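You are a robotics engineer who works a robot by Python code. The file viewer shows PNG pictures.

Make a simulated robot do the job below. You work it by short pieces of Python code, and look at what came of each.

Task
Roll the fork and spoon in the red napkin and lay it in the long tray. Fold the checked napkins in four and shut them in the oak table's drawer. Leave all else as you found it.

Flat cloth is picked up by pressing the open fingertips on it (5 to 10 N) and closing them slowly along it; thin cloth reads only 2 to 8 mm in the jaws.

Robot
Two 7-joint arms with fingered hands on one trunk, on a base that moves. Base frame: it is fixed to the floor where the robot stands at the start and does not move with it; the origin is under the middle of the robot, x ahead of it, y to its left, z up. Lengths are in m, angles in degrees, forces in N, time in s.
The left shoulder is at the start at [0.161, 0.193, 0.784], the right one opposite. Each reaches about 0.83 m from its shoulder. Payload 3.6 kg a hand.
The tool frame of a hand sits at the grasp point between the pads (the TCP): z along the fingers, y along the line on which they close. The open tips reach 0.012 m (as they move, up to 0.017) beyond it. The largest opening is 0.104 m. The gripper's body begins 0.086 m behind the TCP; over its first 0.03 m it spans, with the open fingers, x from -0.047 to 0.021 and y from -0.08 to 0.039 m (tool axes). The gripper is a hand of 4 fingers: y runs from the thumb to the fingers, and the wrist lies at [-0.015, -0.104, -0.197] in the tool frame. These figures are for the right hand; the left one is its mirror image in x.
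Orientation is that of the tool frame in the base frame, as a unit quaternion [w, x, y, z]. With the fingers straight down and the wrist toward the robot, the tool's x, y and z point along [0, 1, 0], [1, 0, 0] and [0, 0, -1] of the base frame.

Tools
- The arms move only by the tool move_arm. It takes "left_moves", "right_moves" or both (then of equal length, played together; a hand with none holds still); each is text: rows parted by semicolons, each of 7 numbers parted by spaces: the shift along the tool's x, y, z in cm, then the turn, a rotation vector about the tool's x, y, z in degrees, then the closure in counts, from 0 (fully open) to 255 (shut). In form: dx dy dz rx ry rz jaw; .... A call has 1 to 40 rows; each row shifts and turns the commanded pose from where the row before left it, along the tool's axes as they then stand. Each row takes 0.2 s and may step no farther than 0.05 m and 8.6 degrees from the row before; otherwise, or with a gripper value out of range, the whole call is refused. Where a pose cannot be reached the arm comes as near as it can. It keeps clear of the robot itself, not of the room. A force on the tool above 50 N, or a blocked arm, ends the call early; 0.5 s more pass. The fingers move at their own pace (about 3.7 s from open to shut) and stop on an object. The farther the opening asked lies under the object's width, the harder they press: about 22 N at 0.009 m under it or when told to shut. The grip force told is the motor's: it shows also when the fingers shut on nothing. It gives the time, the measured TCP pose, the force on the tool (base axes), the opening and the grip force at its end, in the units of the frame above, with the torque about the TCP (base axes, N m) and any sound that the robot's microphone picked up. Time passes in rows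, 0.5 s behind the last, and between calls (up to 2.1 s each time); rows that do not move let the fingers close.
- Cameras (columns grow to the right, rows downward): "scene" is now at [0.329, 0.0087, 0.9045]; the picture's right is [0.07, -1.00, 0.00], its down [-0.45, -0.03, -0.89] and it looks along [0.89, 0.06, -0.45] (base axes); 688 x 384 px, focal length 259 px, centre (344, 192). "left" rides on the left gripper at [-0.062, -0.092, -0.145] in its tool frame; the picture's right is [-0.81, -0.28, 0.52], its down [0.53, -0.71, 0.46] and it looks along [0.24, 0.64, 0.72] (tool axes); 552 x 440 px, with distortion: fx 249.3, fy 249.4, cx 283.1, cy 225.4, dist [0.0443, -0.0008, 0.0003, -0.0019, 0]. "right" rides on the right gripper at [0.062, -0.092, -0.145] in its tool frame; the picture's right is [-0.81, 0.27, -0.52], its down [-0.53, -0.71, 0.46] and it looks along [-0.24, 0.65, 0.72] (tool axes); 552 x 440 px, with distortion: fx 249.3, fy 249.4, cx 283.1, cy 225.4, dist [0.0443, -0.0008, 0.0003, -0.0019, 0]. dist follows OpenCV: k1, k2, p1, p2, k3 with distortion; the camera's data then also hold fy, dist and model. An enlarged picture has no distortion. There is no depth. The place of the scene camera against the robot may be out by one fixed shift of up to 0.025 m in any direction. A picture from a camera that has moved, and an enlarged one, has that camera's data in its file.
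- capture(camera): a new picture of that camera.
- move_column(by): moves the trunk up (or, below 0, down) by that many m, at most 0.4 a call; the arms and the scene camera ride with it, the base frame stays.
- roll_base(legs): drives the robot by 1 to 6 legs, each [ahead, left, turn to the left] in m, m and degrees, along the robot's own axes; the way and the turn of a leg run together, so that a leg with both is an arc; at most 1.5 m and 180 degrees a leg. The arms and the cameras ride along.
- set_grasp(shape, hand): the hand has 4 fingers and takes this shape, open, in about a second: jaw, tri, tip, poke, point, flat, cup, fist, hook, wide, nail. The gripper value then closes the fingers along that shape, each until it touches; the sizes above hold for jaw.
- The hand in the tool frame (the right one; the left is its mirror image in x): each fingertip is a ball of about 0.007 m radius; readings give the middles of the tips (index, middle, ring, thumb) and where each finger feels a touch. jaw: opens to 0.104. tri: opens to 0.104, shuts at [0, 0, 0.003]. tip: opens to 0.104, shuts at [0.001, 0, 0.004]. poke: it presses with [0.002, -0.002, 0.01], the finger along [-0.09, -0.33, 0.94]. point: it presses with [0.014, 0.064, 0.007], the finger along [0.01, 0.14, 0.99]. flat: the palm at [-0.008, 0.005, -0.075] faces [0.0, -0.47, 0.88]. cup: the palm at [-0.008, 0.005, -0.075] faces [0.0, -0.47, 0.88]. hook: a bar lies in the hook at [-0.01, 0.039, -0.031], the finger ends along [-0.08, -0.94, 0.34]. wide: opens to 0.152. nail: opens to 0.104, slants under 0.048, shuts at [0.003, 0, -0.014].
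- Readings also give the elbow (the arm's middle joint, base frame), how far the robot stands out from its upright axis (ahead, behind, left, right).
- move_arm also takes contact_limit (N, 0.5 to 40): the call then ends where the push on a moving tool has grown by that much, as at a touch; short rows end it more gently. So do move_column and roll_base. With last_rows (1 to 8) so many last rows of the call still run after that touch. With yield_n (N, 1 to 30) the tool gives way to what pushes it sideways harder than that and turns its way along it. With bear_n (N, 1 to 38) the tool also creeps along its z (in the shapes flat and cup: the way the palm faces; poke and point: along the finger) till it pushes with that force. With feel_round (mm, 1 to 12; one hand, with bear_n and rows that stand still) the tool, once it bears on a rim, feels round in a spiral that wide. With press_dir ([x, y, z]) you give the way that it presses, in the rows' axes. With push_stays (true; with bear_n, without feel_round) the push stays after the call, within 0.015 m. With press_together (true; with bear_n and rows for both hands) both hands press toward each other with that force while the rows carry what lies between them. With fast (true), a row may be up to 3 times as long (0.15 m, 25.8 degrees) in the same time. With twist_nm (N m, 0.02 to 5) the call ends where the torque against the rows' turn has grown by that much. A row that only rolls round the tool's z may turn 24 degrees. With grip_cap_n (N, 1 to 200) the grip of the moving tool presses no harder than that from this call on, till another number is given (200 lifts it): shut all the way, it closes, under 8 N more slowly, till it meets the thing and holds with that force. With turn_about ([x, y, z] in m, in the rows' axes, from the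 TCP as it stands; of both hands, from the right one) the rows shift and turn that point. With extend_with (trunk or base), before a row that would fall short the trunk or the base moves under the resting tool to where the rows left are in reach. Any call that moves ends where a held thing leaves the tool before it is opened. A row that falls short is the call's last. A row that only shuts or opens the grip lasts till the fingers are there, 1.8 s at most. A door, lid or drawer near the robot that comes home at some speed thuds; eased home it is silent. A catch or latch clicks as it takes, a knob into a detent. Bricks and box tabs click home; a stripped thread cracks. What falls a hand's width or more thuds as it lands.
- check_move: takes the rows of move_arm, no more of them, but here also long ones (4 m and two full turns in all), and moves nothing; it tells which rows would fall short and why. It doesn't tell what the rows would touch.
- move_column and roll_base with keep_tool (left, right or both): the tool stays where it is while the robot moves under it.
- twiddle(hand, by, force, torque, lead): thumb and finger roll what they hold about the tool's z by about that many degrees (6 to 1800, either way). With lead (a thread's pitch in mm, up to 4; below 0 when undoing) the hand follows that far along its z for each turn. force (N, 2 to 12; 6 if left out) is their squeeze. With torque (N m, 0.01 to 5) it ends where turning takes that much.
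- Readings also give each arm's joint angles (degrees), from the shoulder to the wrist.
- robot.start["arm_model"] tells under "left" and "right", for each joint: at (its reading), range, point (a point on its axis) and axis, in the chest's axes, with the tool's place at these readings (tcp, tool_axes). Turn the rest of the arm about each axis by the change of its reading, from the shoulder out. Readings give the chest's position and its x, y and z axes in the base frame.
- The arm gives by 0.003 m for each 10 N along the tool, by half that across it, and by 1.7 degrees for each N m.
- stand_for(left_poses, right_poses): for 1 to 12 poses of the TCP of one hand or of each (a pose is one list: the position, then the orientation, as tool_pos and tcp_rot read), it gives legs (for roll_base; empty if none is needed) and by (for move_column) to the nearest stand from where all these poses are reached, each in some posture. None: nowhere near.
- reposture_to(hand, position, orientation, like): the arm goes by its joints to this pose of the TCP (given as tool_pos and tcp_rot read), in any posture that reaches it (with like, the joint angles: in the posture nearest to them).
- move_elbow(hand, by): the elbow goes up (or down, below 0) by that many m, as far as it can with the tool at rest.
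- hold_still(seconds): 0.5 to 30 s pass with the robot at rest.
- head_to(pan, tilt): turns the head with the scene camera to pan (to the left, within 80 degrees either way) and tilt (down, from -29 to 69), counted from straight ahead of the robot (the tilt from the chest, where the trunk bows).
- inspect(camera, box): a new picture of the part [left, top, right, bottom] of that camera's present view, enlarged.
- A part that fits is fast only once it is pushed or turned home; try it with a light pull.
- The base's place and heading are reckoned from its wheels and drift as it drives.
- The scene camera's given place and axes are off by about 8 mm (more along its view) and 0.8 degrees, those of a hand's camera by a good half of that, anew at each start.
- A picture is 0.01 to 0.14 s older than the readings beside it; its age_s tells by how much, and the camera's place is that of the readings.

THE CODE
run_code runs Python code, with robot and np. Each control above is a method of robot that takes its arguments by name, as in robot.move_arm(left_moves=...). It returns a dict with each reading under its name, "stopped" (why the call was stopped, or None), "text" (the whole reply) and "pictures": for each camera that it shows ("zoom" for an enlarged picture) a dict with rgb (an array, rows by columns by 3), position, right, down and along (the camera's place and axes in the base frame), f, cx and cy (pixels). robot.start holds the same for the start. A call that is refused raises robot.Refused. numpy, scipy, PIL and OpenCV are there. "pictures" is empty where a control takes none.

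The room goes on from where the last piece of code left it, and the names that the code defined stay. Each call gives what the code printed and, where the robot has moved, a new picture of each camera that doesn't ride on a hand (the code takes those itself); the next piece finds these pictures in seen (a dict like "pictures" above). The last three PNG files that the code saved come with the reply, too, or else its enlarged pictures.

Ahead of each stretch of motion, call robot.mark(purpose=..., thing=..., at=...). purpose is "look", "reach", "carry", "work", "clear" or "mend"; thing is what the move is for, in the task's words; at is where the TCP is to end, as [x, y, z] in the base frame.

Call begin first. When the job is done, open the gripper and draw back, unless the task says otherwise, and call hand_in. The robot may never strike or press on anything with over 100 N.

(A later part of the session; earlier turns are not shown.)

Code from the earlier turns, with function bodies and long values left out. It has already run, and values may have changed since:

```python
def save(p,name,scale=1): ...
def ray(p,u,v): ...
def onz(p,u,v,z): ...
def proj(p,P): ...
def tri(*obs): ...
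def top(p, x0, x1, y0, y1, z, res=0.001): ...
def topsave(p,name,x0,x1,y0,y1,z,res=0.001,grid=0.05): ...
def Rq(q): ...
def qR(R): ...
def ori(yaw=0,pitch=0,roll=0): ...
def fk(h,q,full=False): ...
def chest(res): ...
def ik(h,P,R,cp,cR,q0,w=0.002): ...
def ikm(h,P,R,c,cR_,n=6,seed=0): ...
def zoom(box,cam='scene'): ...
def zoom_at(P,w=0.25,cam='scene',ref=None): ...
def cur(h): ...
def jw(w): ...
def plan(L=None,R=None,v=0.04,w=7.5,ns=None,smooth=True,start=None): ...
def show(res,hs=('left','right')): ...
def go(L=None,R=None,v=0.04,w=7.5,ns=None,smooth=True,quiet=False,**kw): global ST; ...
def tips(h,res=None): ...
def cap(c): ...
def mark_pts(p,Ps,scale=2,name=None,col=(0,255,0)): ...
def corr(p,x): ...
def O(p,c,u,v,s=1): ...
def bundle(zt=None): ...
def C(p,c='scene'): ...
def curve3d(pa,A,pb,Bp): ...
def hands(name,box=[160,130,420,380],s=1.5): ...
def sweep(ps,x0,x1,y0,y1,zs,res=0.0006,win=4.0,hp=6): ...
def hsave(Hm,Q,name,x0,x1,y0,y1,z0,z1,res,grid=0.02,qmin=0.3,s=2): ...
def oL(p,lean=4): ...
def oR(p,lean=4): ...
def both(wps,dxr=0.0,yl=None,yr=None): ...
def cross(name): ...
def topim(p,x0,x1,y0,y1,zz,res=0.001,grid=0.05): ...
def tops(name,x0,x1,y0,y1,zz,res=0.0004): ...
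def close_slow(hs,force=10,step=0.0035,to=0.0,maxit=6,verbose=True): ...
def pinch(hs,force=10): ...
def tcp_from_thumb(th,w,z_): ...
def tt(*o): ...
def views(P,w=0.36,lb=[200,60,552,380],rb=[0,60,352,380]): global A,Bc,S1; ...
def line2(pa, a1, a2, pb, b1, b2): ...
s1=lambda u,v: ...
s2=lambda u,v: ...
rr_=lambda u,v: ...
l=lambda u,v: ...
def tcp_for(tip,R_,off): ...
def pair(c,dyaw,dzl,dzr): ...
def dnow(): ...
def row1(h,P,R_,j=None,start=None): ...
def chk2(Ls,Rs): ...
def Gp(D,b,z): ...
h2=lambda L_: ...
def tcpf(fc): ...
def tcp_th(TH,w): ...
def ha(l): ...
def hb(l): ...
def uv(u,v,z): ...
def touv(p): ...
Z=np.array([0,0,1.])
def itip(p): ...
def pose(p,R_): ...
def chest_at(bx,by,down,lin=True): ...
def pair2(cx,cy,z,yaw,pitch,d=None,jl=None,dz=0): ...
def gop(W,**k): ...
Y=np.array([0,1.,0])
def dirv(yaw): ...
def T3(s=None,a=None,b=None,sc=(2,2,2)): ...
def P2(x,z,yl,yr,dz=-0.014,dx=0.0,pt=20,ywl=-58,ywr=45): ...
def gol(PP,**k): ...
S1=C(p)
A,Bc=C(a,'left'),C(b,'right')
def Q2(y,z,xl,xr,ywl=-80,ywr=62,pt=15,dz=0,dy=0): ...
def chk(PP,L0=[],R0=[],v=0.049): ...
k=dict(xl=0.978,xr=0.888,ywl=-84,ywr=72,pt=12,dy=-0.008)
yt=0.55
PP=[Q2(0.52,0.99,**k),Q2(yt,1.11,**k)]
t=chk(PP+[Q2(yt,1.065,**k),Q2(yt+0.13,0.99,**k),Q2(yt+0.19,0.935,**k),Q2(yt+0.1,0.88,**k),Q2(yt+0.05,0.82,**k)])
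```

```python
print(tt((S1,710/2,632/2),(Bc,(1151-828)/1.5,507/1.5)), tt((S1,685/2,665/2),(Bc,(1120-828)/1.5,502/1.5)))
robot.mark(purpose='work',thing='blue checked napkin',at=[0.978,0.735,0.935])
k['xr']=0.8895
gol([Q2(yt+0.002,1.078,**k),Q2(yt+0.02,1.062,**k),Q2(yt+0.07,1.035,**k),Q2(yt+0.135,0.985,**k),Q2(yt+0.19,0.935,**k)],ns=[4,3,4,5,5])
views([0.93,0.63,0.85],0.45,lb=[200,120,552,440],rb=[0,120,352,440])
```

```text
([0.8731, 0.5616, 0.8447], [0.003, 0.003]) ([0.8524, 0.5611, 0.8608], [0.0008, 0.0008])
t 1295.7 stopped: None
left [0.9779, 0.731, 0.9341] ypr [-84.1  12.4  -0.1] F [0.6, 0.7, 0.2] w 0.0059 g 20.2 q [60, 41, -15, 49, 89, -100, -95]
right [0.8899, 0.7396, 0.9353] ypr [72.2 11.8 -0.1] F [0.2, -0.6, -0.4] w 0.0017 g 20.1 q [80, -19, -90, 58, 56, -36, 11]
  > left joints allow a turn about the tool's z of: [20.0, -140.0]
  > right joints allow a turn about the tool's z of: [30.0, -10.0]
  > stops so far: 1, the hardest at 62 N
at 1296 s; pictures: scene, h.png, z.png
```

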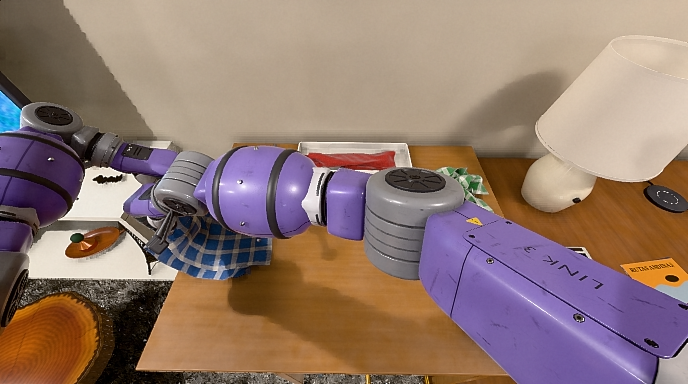

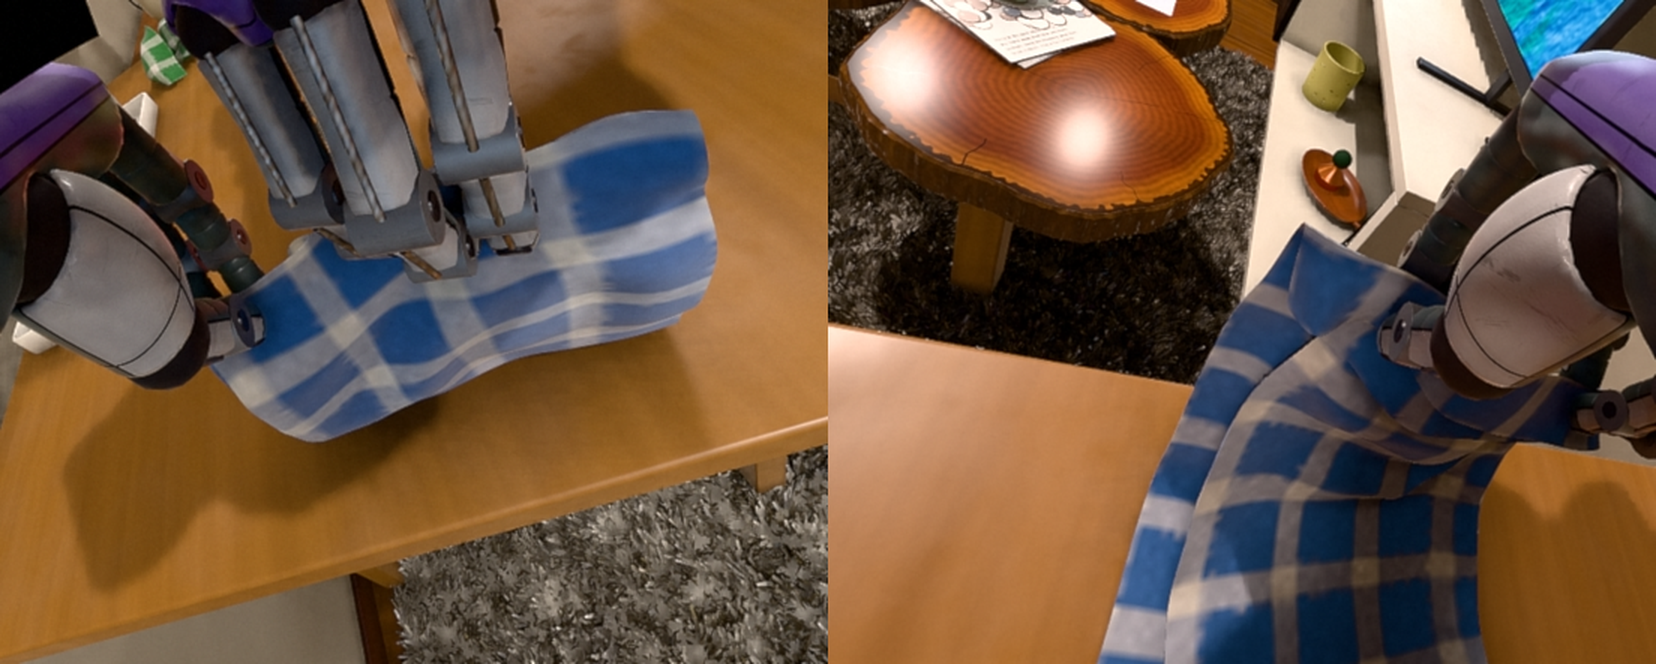

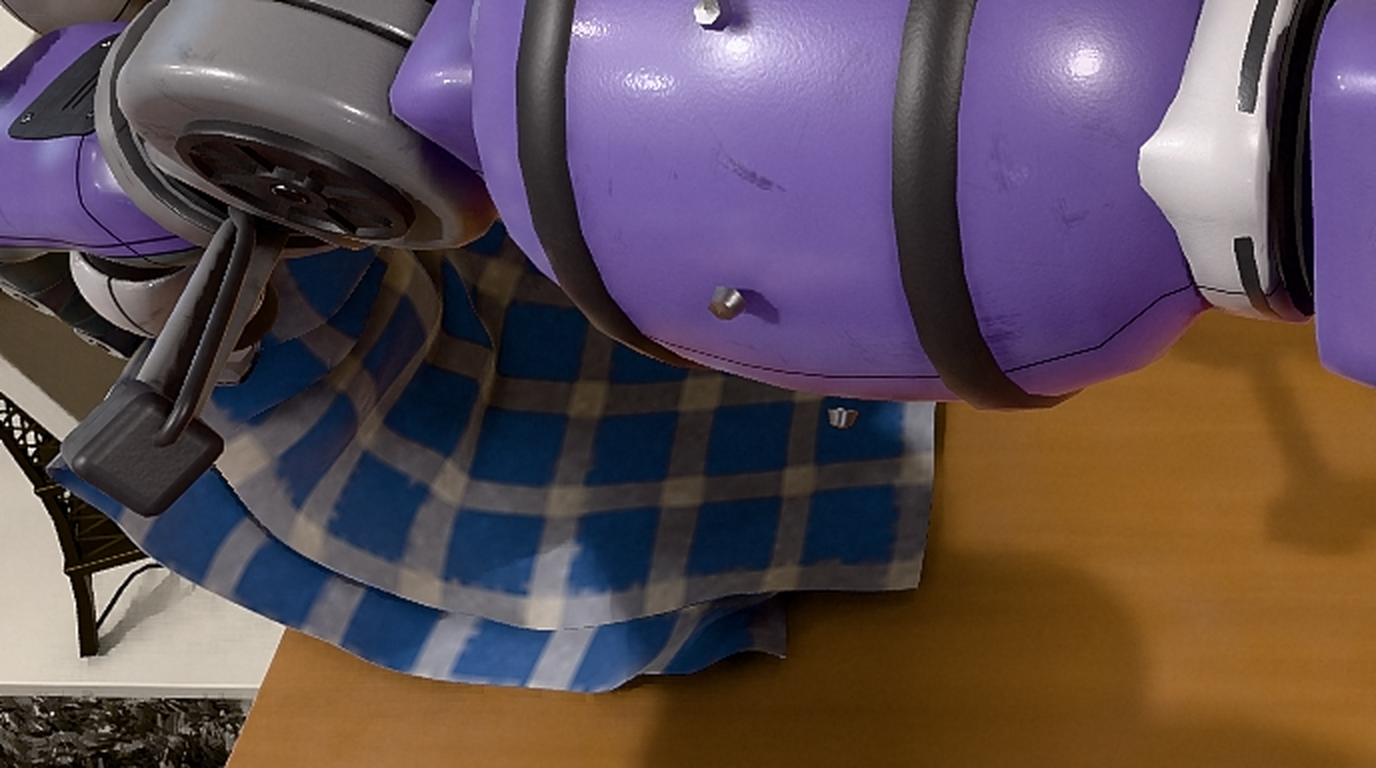

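```python
for q in [(918,588),(935,410),(785,657),(600,692),(555,628)]: print(q,np.round(onz(S1,q[0]/2,q[1]/2,0.805),4))
ye=onz(S1,918/2,588/2,0.805)[1]
robot.mark(purpose='work',thing='blue checked napkin',at=[0.98,ye+0.04,0.84])
k2=dict(k); k2['pt']=6
gol([Q2(yt+0.14,0.925,**k),Q2(ye+0.085,0.885,**k),Q2(ye+0.045,0.848,**k2)],ns=[4,4,5])
views([0.93,0.63,0.82],0.4,lb=[200,120,552,440],rb=[0,120,352,440])
```

```text
(918, 588) [0.8782 0.563  0.805 ]
(935, 410) [0.9451 0.5692 0.805 ]
(785, 657) [0.8546 0.6019 0.805 ]
(600, 692) [0.843  0.6585 0.805 ]
(555, 628) [0.8642 0.6796 0.805 ]
t 1298.8 stopped: None
left [0.9787, 0.5998, 0.8479] ypr [-84.2   6.    0.2] F [0.4, 0.6, 0.3] w 0.0059 g 20.1 q [49, 30, -21, 64, 78, -84, -83]
right [0.8903, 0.6074, 0.8482] ypr [72.   6.2 -0.4] F [0.1, -0.6, -0.2] w 0.0017 g 20.1 q [74, 2, -94, 76, 52, -36, 11]
  > left joints allow a turn about the tool's z of: [60.0, -80.0]
  > right joints allow a turn about the tool's z of: [80.0, -10.0]
  > stops so far: 1, the hardest at 62 N
at 1299 s; pictures: scene, h.png, z.png
```

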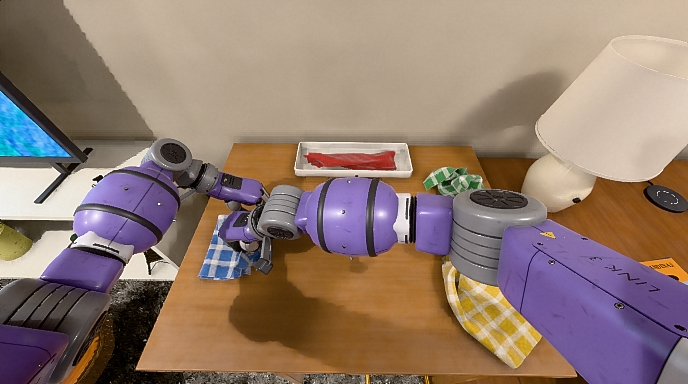

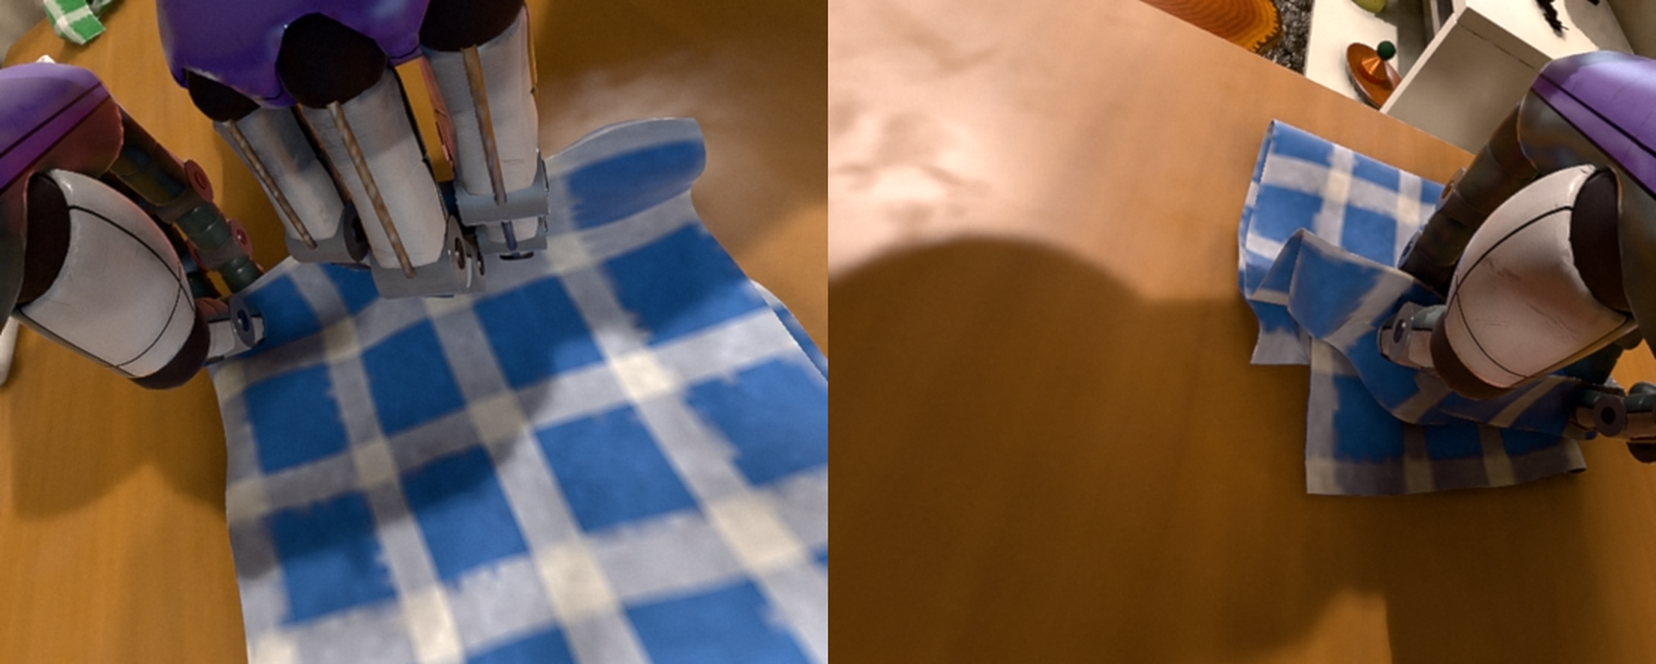

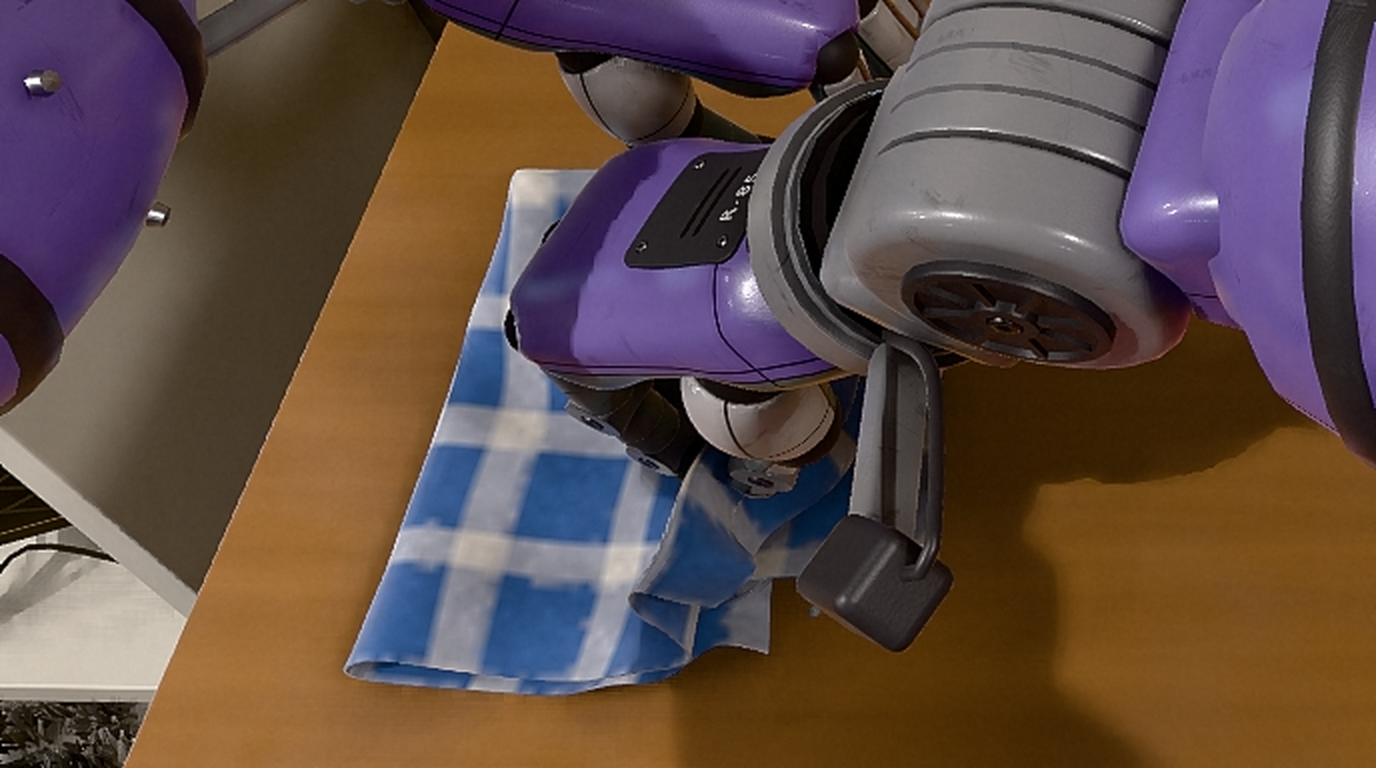

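```python
print([np.round(onz(S1,u/2,v/2,0.81),4).tolist() for u,v in [(345,668),(512,172)]])
robot.mark(purpose='clear',thing='blue checked napkin',at=[0.978,0.585,0.87])
Rl=ori(-90,0,0); Rr=ori(80,0,0)
pl=np.array([0.979,0.607,0.8205]); pr=np.array([0.890,0.614,0.8205])
r=go([(pl,Rl,None)],[(pr,Rr,None)],ns=[5])
r=go([(pl-0.02*Y,None,jw(0.046)),(None,None)],[(pr-0.02*Y,None,jw(0.046)),(None,None)],ns=[12,2],bear_n=1.5,smooth=False)
pl,_=cur('left'); pr,_=cur('right')
go([(pl+Z*0.06,None)],[(pr+Z*0.06-0.02*Y,ori(70,0,0))],ns=[5])
views([0.93,0.63,0.82],0.4,lb=[200,120,552,440],rb=[0,120,352,440])
```

```text
[[0.8483, 0.7155, 0.81], [1.0133, 0.7206, 0.81]]
t 1300.3 stopped: None
left [0.9788, 0.6079, 0.8205] ypr [-89.5  -0.2  -0.2] F [0.4, 0.5, 0.4] w 0.0059 g 20.0 q [52, 28, -26, 58, 74, -84, -88]
right [0.8901, 0.6147, 0.8214] ypr [80.   0.1  0. ] F [0.3, -0.6, 0.4] w 0.0017 g 20.2 q [74, -6, -94, 62, 69, -38, -12]
  > left joints allow a turn about the tool's z of: [40.0, -70.0]
  > right joints allow a turn about the tool's z of: [80.0, -30.0]
  > stops so far: 1, the hardest at 62 N
t 1303.4 stopped: None
left [0.9786, 0.5877, 0.8144] ypr [-89.4  -0.2  -0.2] F [0.8, 0.8, 0.4] w 0.0462 g 0.1 q [52, 26, -27, 59, 73, -83, -87]
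right [0.8893, 0.5945, 0.8134] ypr [79.9  0.1  0.5] F [0.1, -0.4, 1.8] w 0.0452 g 0.1 q [73, -2, -94, 65, 69, -38, -12]
  > left_mean force: [0.71, 0.78, 0.43]
  > right_mean force: [-0.01, -0.56, 0.52]
  > left joints allow a turn about the tool's z of: [40.0, -70.0]
  > right joints allow a turn about the tool's z of: [90.0, -40.0]
  > stops so far: 1, the hardest at 62 N
t 1304.8 stopped: None
left [0.9786, 0.5882, 0.8747] ypr [-89.9  -0.2  -0.2] F [0.7, 0.7, 0.0] w 0.0463 g 0.2 q [53, 30, -25, 70, 74, -89, -78]
right [0.8894, 0.5739, 0.8734] ypr [69.9  0.2 -0.2] F [-0.1, -0.6, -0.2] w 0.0456 g 0.0 q [77, 5, -91, 84, 52, -47, 14]
  > left joints allow a turn about the tool's z of: [100.0, -80.0]
  > right joints allow a turn about the tool's z of: [80.0, -70.0]
  > stops so far: 1, the hardest at 62 N
at 1305 s; pictures: scene, h.png, z.png
```

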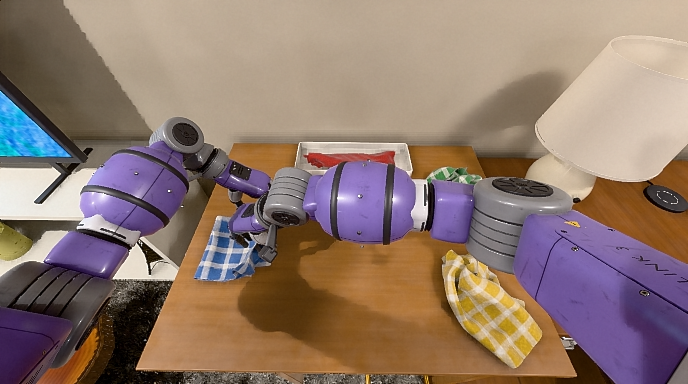

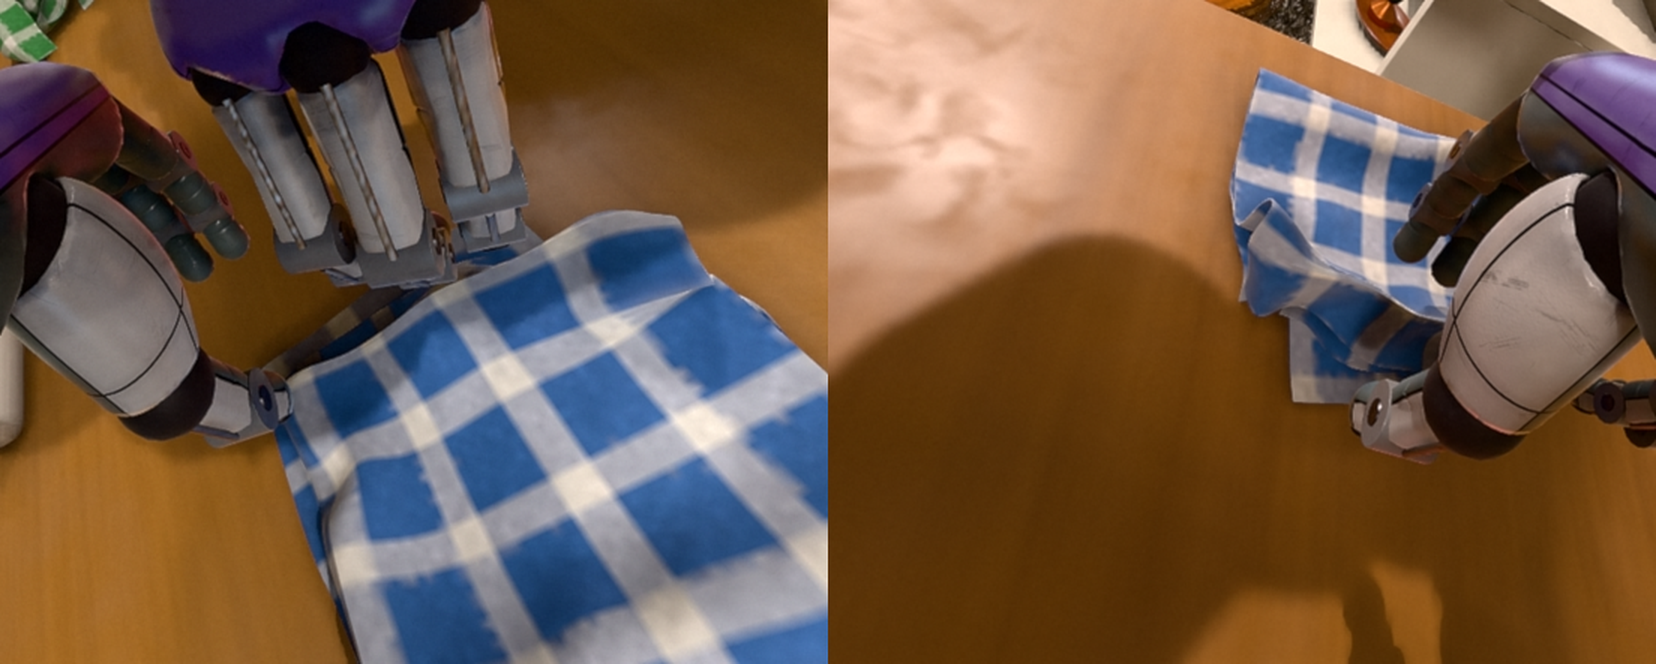

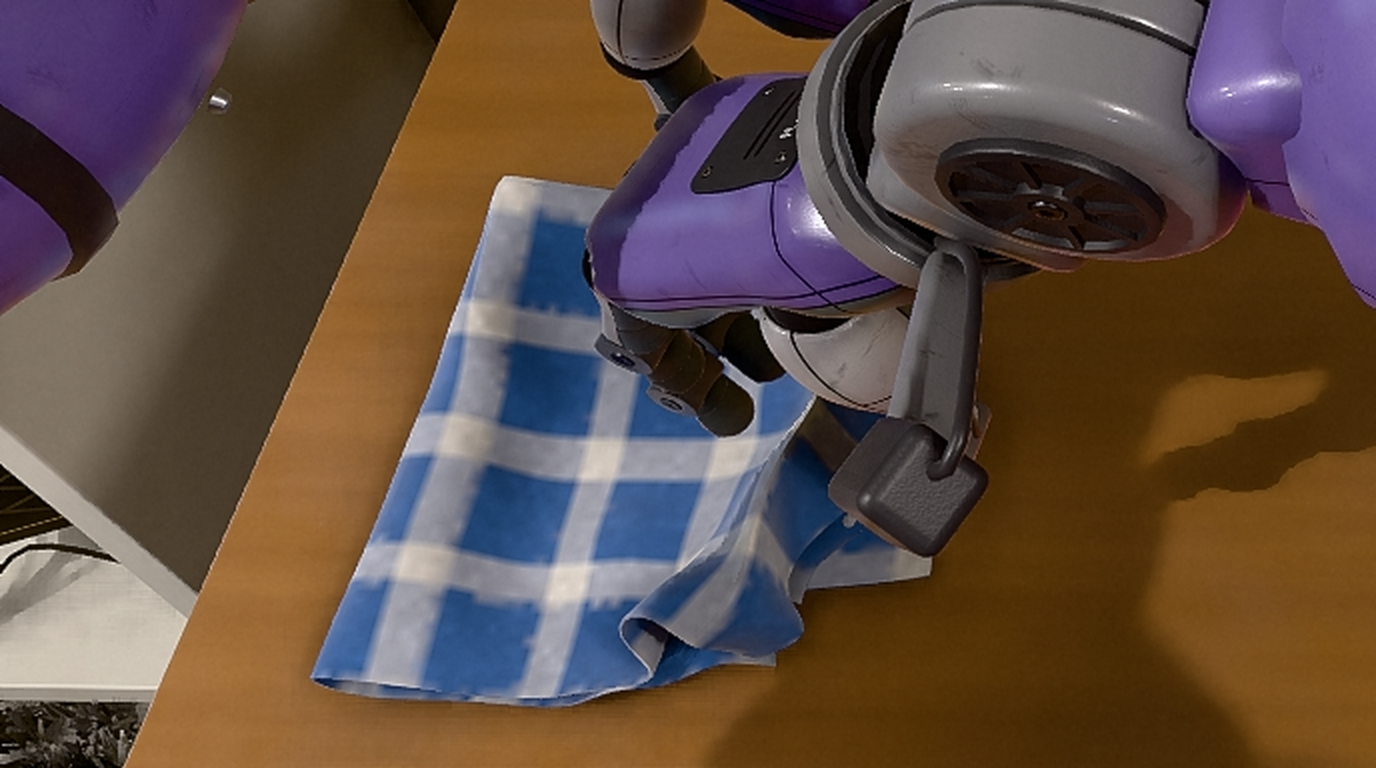

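```python
robot.mark(purpose='clear',thing='blue checked napkin',at=[0.93,0.33,0.92])
go(None,[([0.90,0.47,0.905],ori(60,3,0),None),([0.95,0.32,0.93],ori(45,10,0),jw(0.04))],ns=[4,5])
views([0.93,0.64,0.82],0.35,lb=[230,130,552,420],rb=[60,0,300,216])
```

```text
t 1307.1 stopped: None
right [0.9516, 0.3206, 0.9304] ypr [45.  10.   0.1] F [0.7, -0.5, -0.2] w 0.0413 g 0.0 q [74, 50, -82, 112, 44, -38, 28]
  > right joints allow a turn about the tool's z of: [140.0, -20.0]
  > stops so far: 1, the hardest at 62 N
at 1307 s; pictures: scene, h.png, z.png
```

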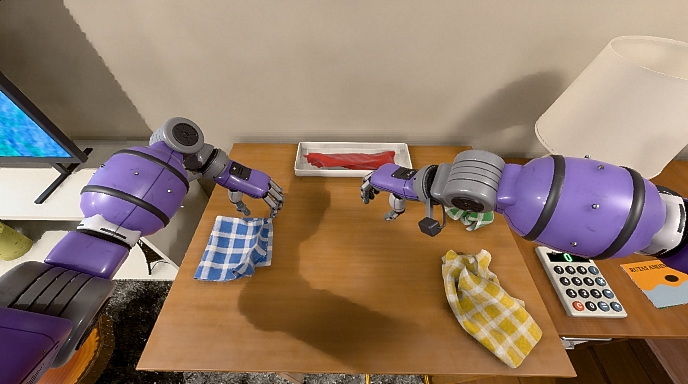

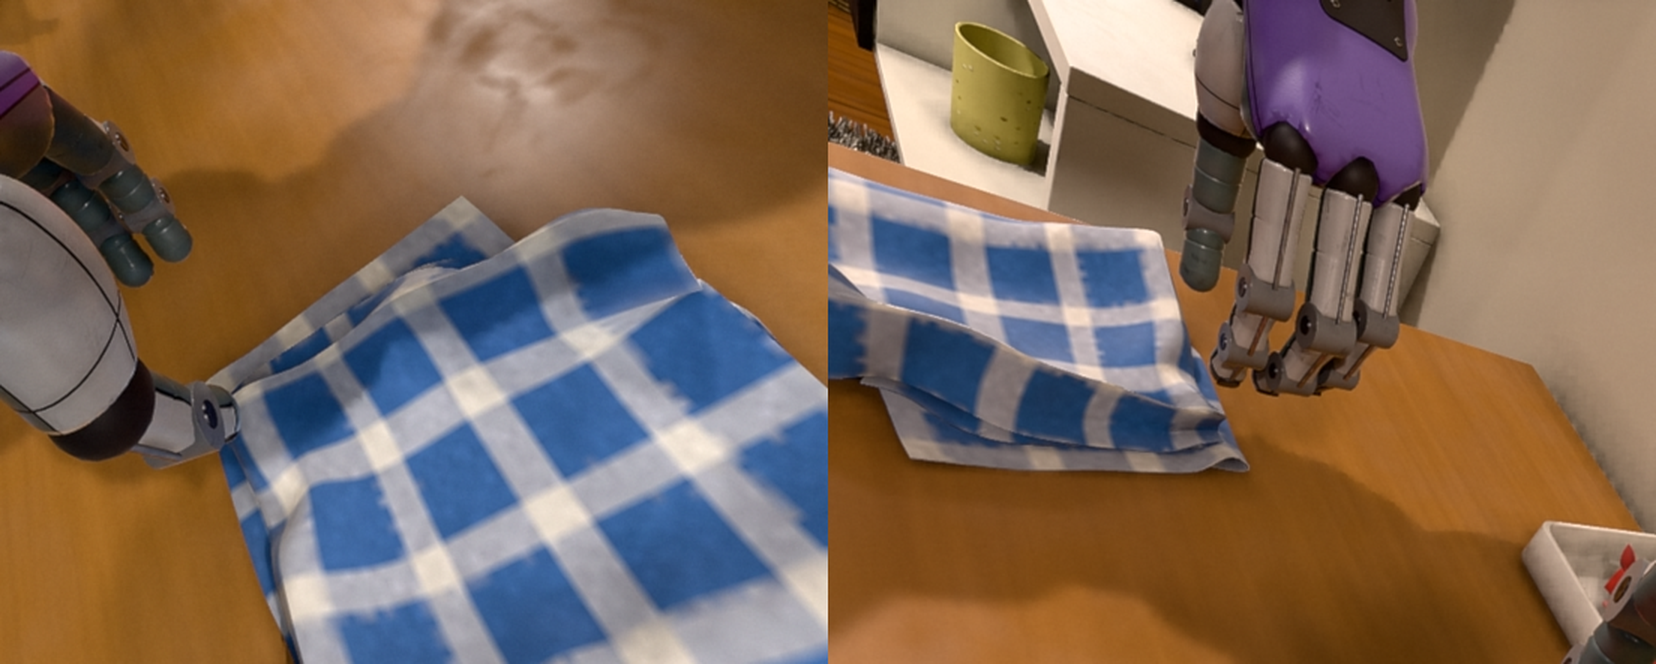

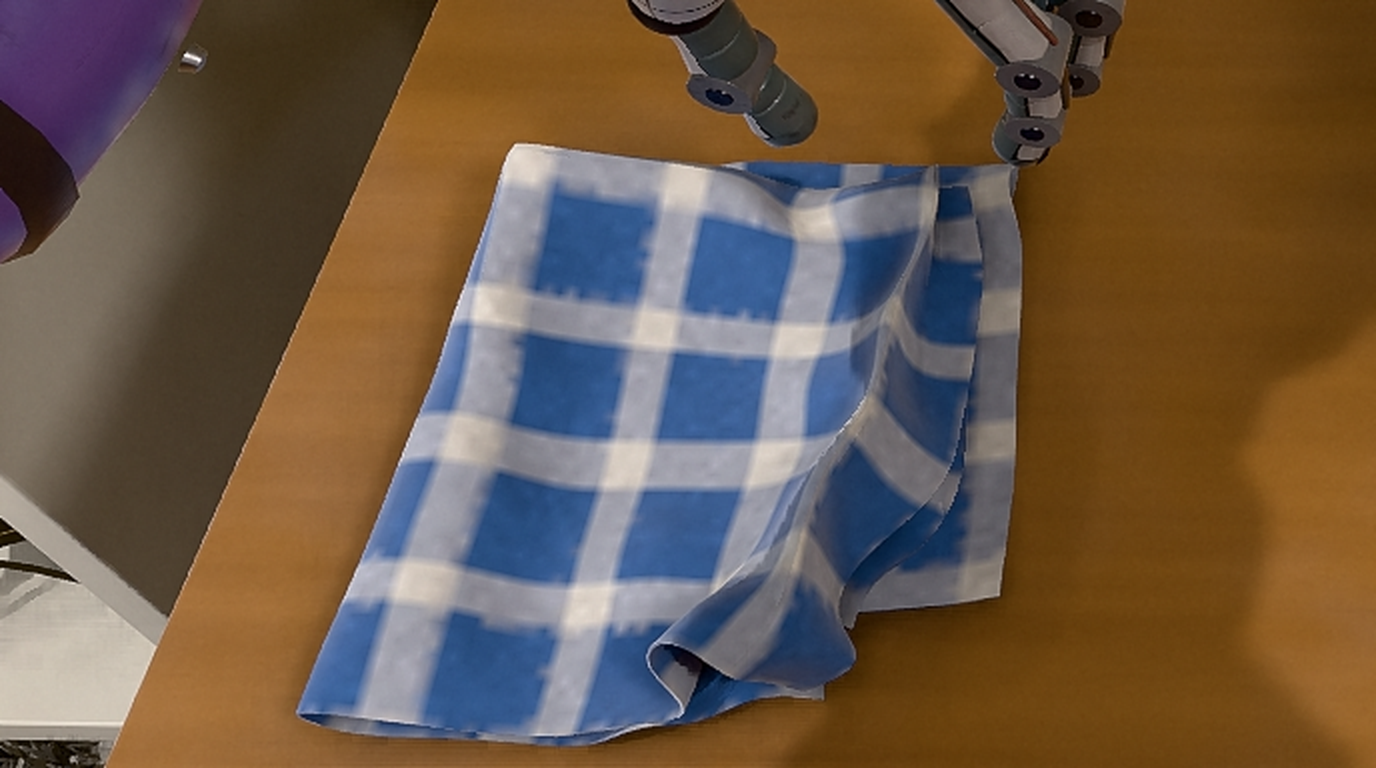

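```python
print('crest',curve3d(S1,[(u/2,v/2) for u,v in [(810,500),(868,395),(890,320),(932,220)]],Bc,[((u-828)/1.5,v/1.5) for u,v in [(830,277),(880,300),(1000,343),(1100,380),(1220,415)]]))
print('crest near',curve3d(S1,[(u/2,v/2) for u,v in [(650,655),(700,600),(760,550)]],A,[(u/1.5,v/1.5) for u,v in [(690,265),(662,215),(600,208),(550,225),(510,245),(430,283)]]))
for q in [(298,715),(515,145),(1017,168),(1000,596),(823,698),(853,660),(845,622),(975,350),(950,500)]: print(q,np.round(onz(S1,q[0]/2,q[1]/2,0.808),4))
```

```text
crest [(array([0.8894, 0.6034, 0.8344]), [0.0001, 0.0001]), (array([0.9193, 0.5961, 0.8324]), [0.0001, 0.0001]), (array([0.9453, 0.5978, 0.8254]), [0.0001, 0.0001]), (array([0.9769, 0.5933, 0.8243]), [0.0001, 0.0001])]
crest near [(array([0.8515, 0.6314, 0.8331]), [0.0013, 0.0013]), (array([0.8573, 0.6175, 0.8488]), [0.0, 0.0]), (array([0.8713, 0.6081, 0.8451]), [0.0001, 0.0001])]
(298, 715) [0.8458 0.7247 0.808 ]
(515, 145) [1.0126 0.7242 0.808 ]
(1017, 168) [1.0049 0.5785 0.808 ]
(1000, 596) [0.8764 0.56   0.808 ]
(823, 698) [0.8502 0.5984 0.808 ]
(853, 660) [0.8597 0.5932 0.808 ]
(845, 622) [0.8695 0.5974 0.808 ]
(975, 350) [0.9461 0.5794 0.808 ]
(950, 500) [0.9024 0.5776 0.808 ]
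at 1307 s; pictures: none, as the robot has not moved
```

```python
robot.mark(purpose='work',thing='blue checked napkin',at=[0.872,0.615,0.816])
yw=-97; d=dirv(yw); Rl=ori(yw,2,0)
th=np.array([0.880,0.672,0.0])   # thumb place
def tcpw(w,z): return th+d*(w/2+0.007)+Z*z
go([(tcpw(0.012,0.875),Rl,jw(0.012)),(tcpw(0.012,0.820),Rl,None)],None,ns=[6,5],quiet=True)
go([(None,None)],None,ns=[4],bear_n=3)
z=cur('left')[0][2]
r=go([(tcpw(0.095,z),None,jw(0.095)),(None,None)],None,ns=[22,2],bear_n=3,smooth=False)
print(tips('left'))
views([0.93,0.64,0.82],0.35,lb=[230,130,552,420],rb=[20,0,260,216])
```

```text
t 1310.8 stopped: None
left [0.878, 0.6587, 0.8154] ypr [-96.9   2.1   0.1] F [0.8, 0.7, 0.7] w 0.0112 g 0.1 q [34, 40, -18, 78, 82, -88, -93]
  > left_mean force: [0.48, 0.61, 0.4]
  > right_mean force: [-0.06, -0.49, -0.23]
  > left joints allow a turn about the tool's z of: [110.0, -140.0]
  > stops so far: 1, the hardest at 62 N
t 1316.1 stopped: None
left [0.8737, 0.6171, 0.8137] ypr [-96.9   1.8   0.1] F [0.5, 1.9, 3.5] w 0.093 g 0.1 q [32, 38, -20, 84, 79, -86, -87]
  > left_mean force: [0.71, 1.29, 2.55]
  > right_mean force: [-0.03, -0.43, -0.24]
  > left joints allow a turn about the tool's z of: [120.0, -130.0]
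  > stops so far: 1, the hardest at 62 N
[[0.861  0.5638 0.8112]
 [0.8777 0.5608 0.8113]
 [0.8948 0.5591 0.8156]
 [0.8792 0.6703 0.8105]]
at 1316 s; pictures: scene, h.png, z.png
```

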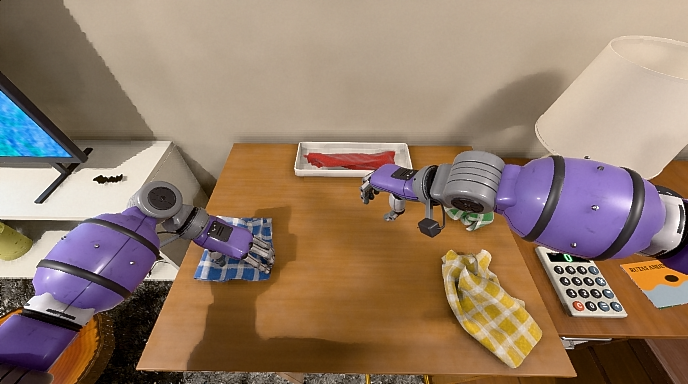

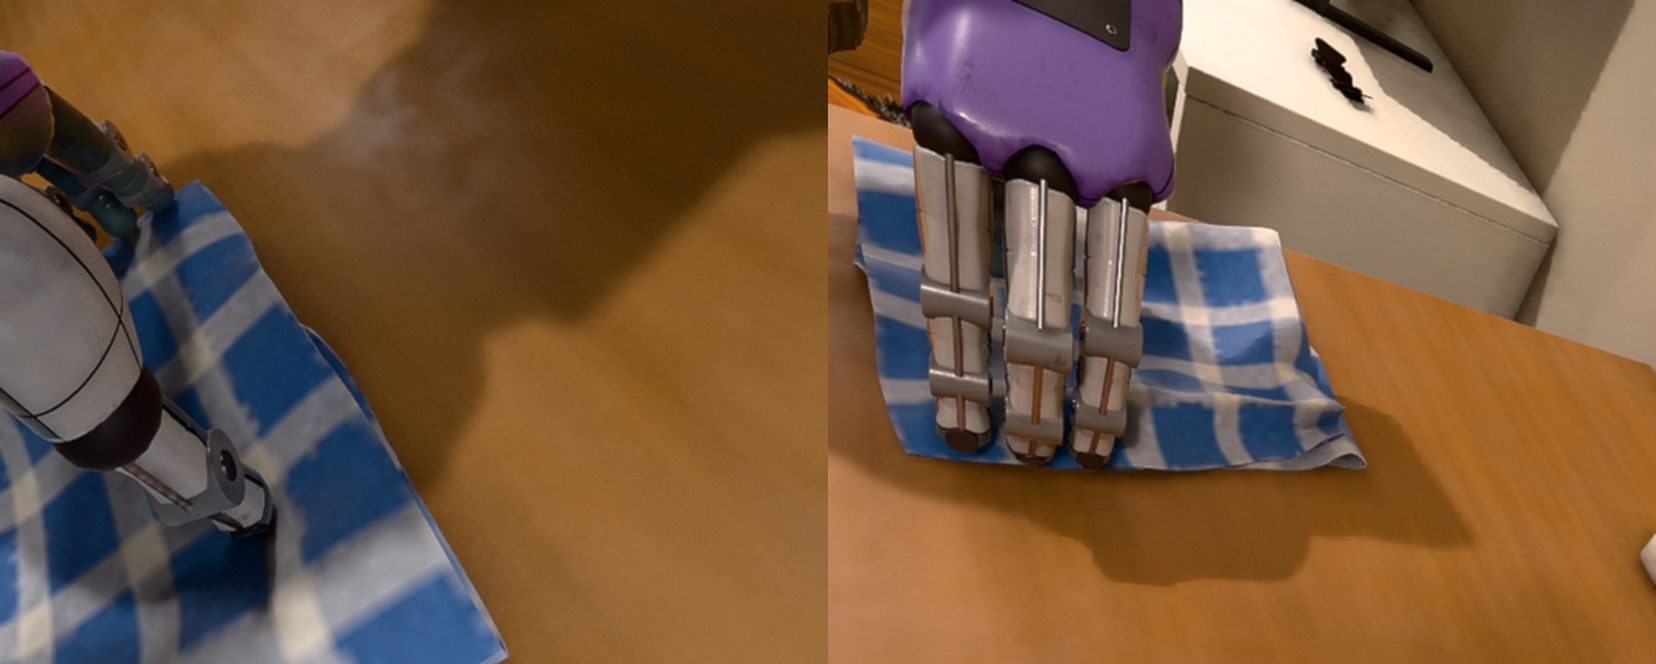

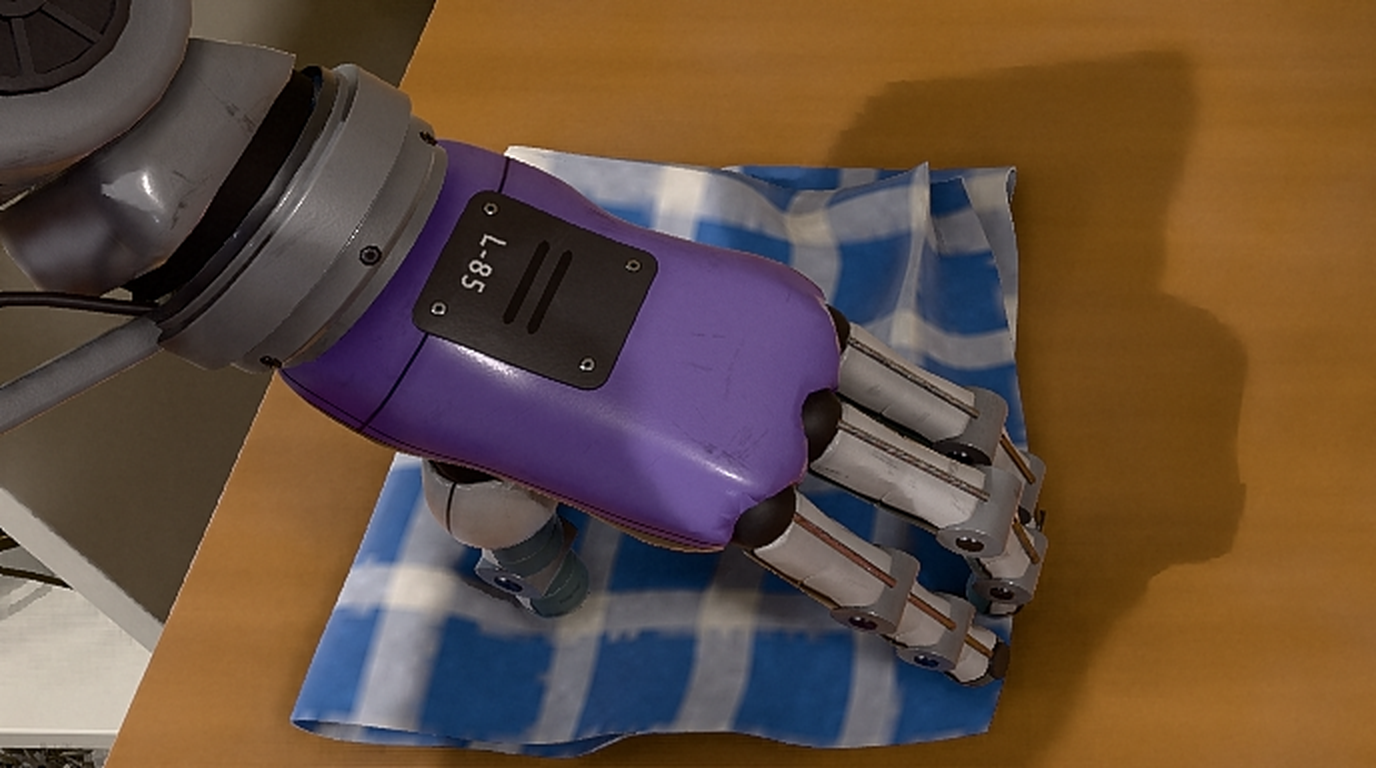

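```python
robot.mark(purpose='clear',thing='blue checked napkin',at=[0.97,0.62,0.885])
p0,_=cur('left')
go([(p0+Z*0.035,None,None),([0.975,0.635,0.885],ori(-88,2,0),jw(0.04))],None,ns=[4,6])
views([0.93,0.64,0.82],0.35,lb=[230,130,552,420],rb=[20,0,260,216])
```

```text
t 1318.6 stopped: None
left [0.9745, 0.6344, 0.8837] ypr [-88.    2.4  -0.3] F [0.6, 0.8, 0.4] w 0.0426 g 0.0 q [52, 34, -21, 67, 79, -91, -83]
  > left joints allow a turn about the tool's z of: [90.0, -280.0]
  > stops so far: 1, the hardest at 62 N
at 1319 s; pictures: scene, h.png, z.png
```

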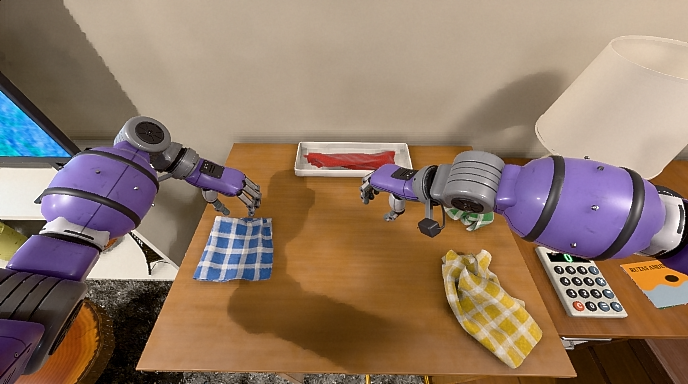

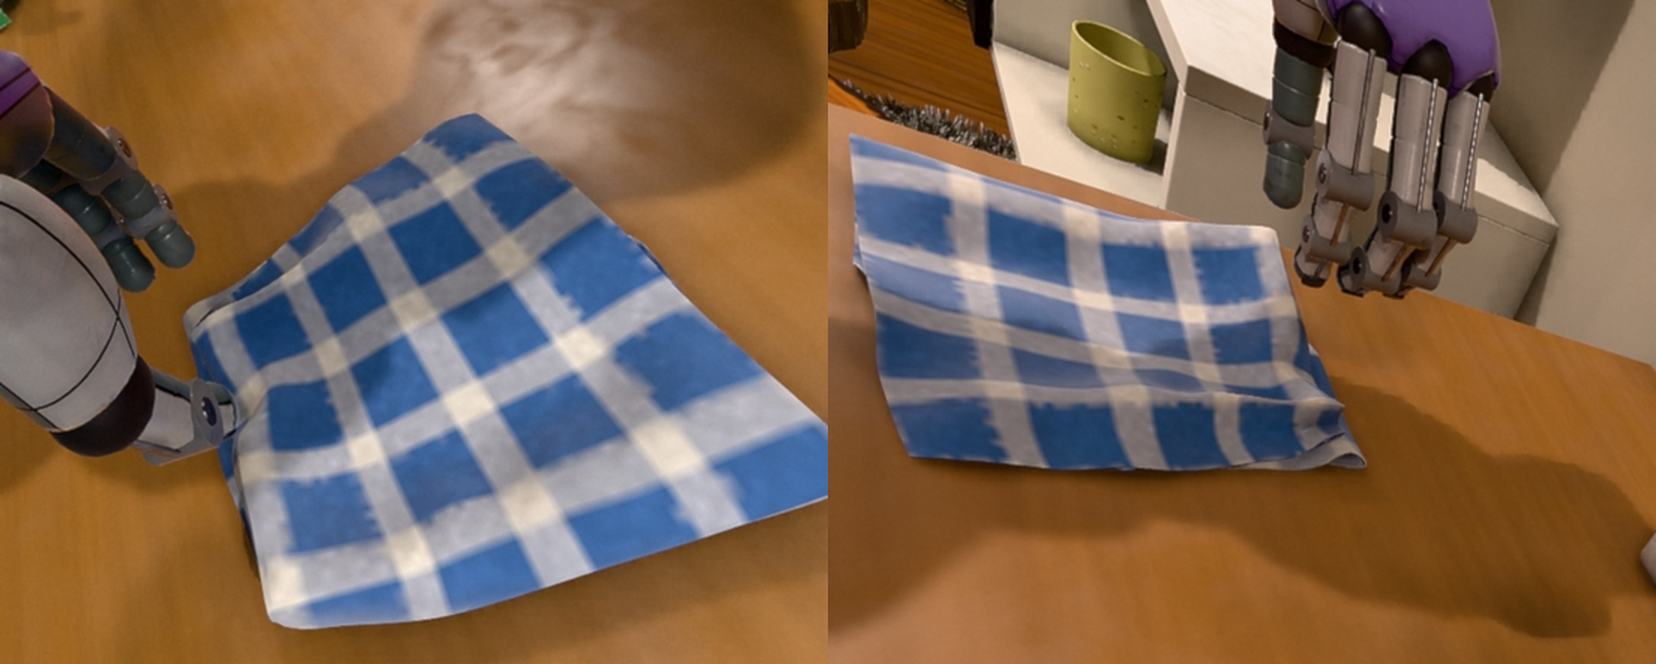

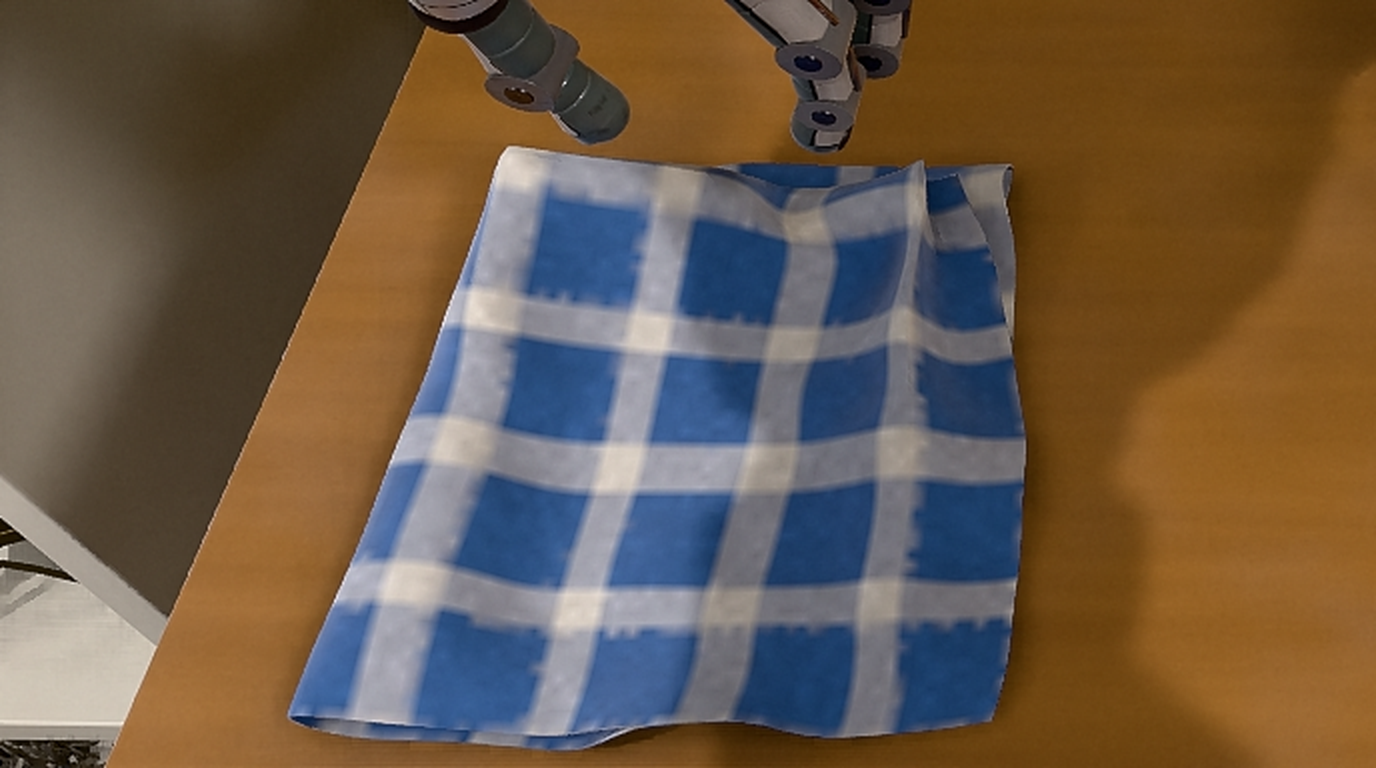

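```python
robot.mark(purpose='reach',thing='green checked napkin',at=[1.02,0.33,0.90])
L=[([0.99,0.5,0.92],ori(-75,5,0),None),([1.02,0.33,0.90],ori(-60,8,0),jw(0.04))]
R=[([0.92,0.24,0.94],ori(25,8,0),None),([0.90,0.15,0.95],ori(5,8,0),jw(0.04))]
m,e,n=plan(L,R,ns=[5,6]); t=robot.check_move(**m)['text']; print(t[:300])
if t.startswith('every'): go(L,R,ns=[5,6])
G=[1.08,0.07,0.82]
a=zoom_at(G,0.36,'left'); b=zoom_at(G,0.36,'right'); p=zoom_at(G,0.42)
A,Bc,S1=C(a,'left'),C(b,'right'),C(p)
save(a,'a.png',2); save(b,'b.png',2); save(p,'z.png',2)
```

```text
every row is in reach
left fingertips at the last pose, as now bent (base frame): [[1.029, 0.303, 0.9], [1.044, 0.311, 0.9], [1.058, 0.32, 0.904], [1.006, 0.355, 0.893]]
right fingertips at the last pose, as now bent (base frame): [[0.926, 0.158, 0.951], [0.928, 0.141, 0.952], [0.929, 0.124, 0.955],
t 1321.3 stopped: None
left [1.02, 0.3301, 0.8995] ypr [-60.1   7.7  -0. ] F [0.6, 0.6, 0.1] w 0.0398 g 0.1 q [54, 9, -40, 78, 49, -62, -26]
right [0.8996, 0.1501, 0.9512] ypr [ 4.9  8.  -0.1] F [0.0, -0.6, -0.3] w 0.0413 g 0.0 q [58, 75, -69, 133, 21, -57, 70]
  > left joints allow a turn about the tool's z of: [60.0, -100.0]
  > right joints allow a turn about the tool's z of: [100.0, -30.0]
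  > stops so far: 1, the hardest at 62 N
at 1321 s; pictures: scene, a.png, b.png, z.png
```

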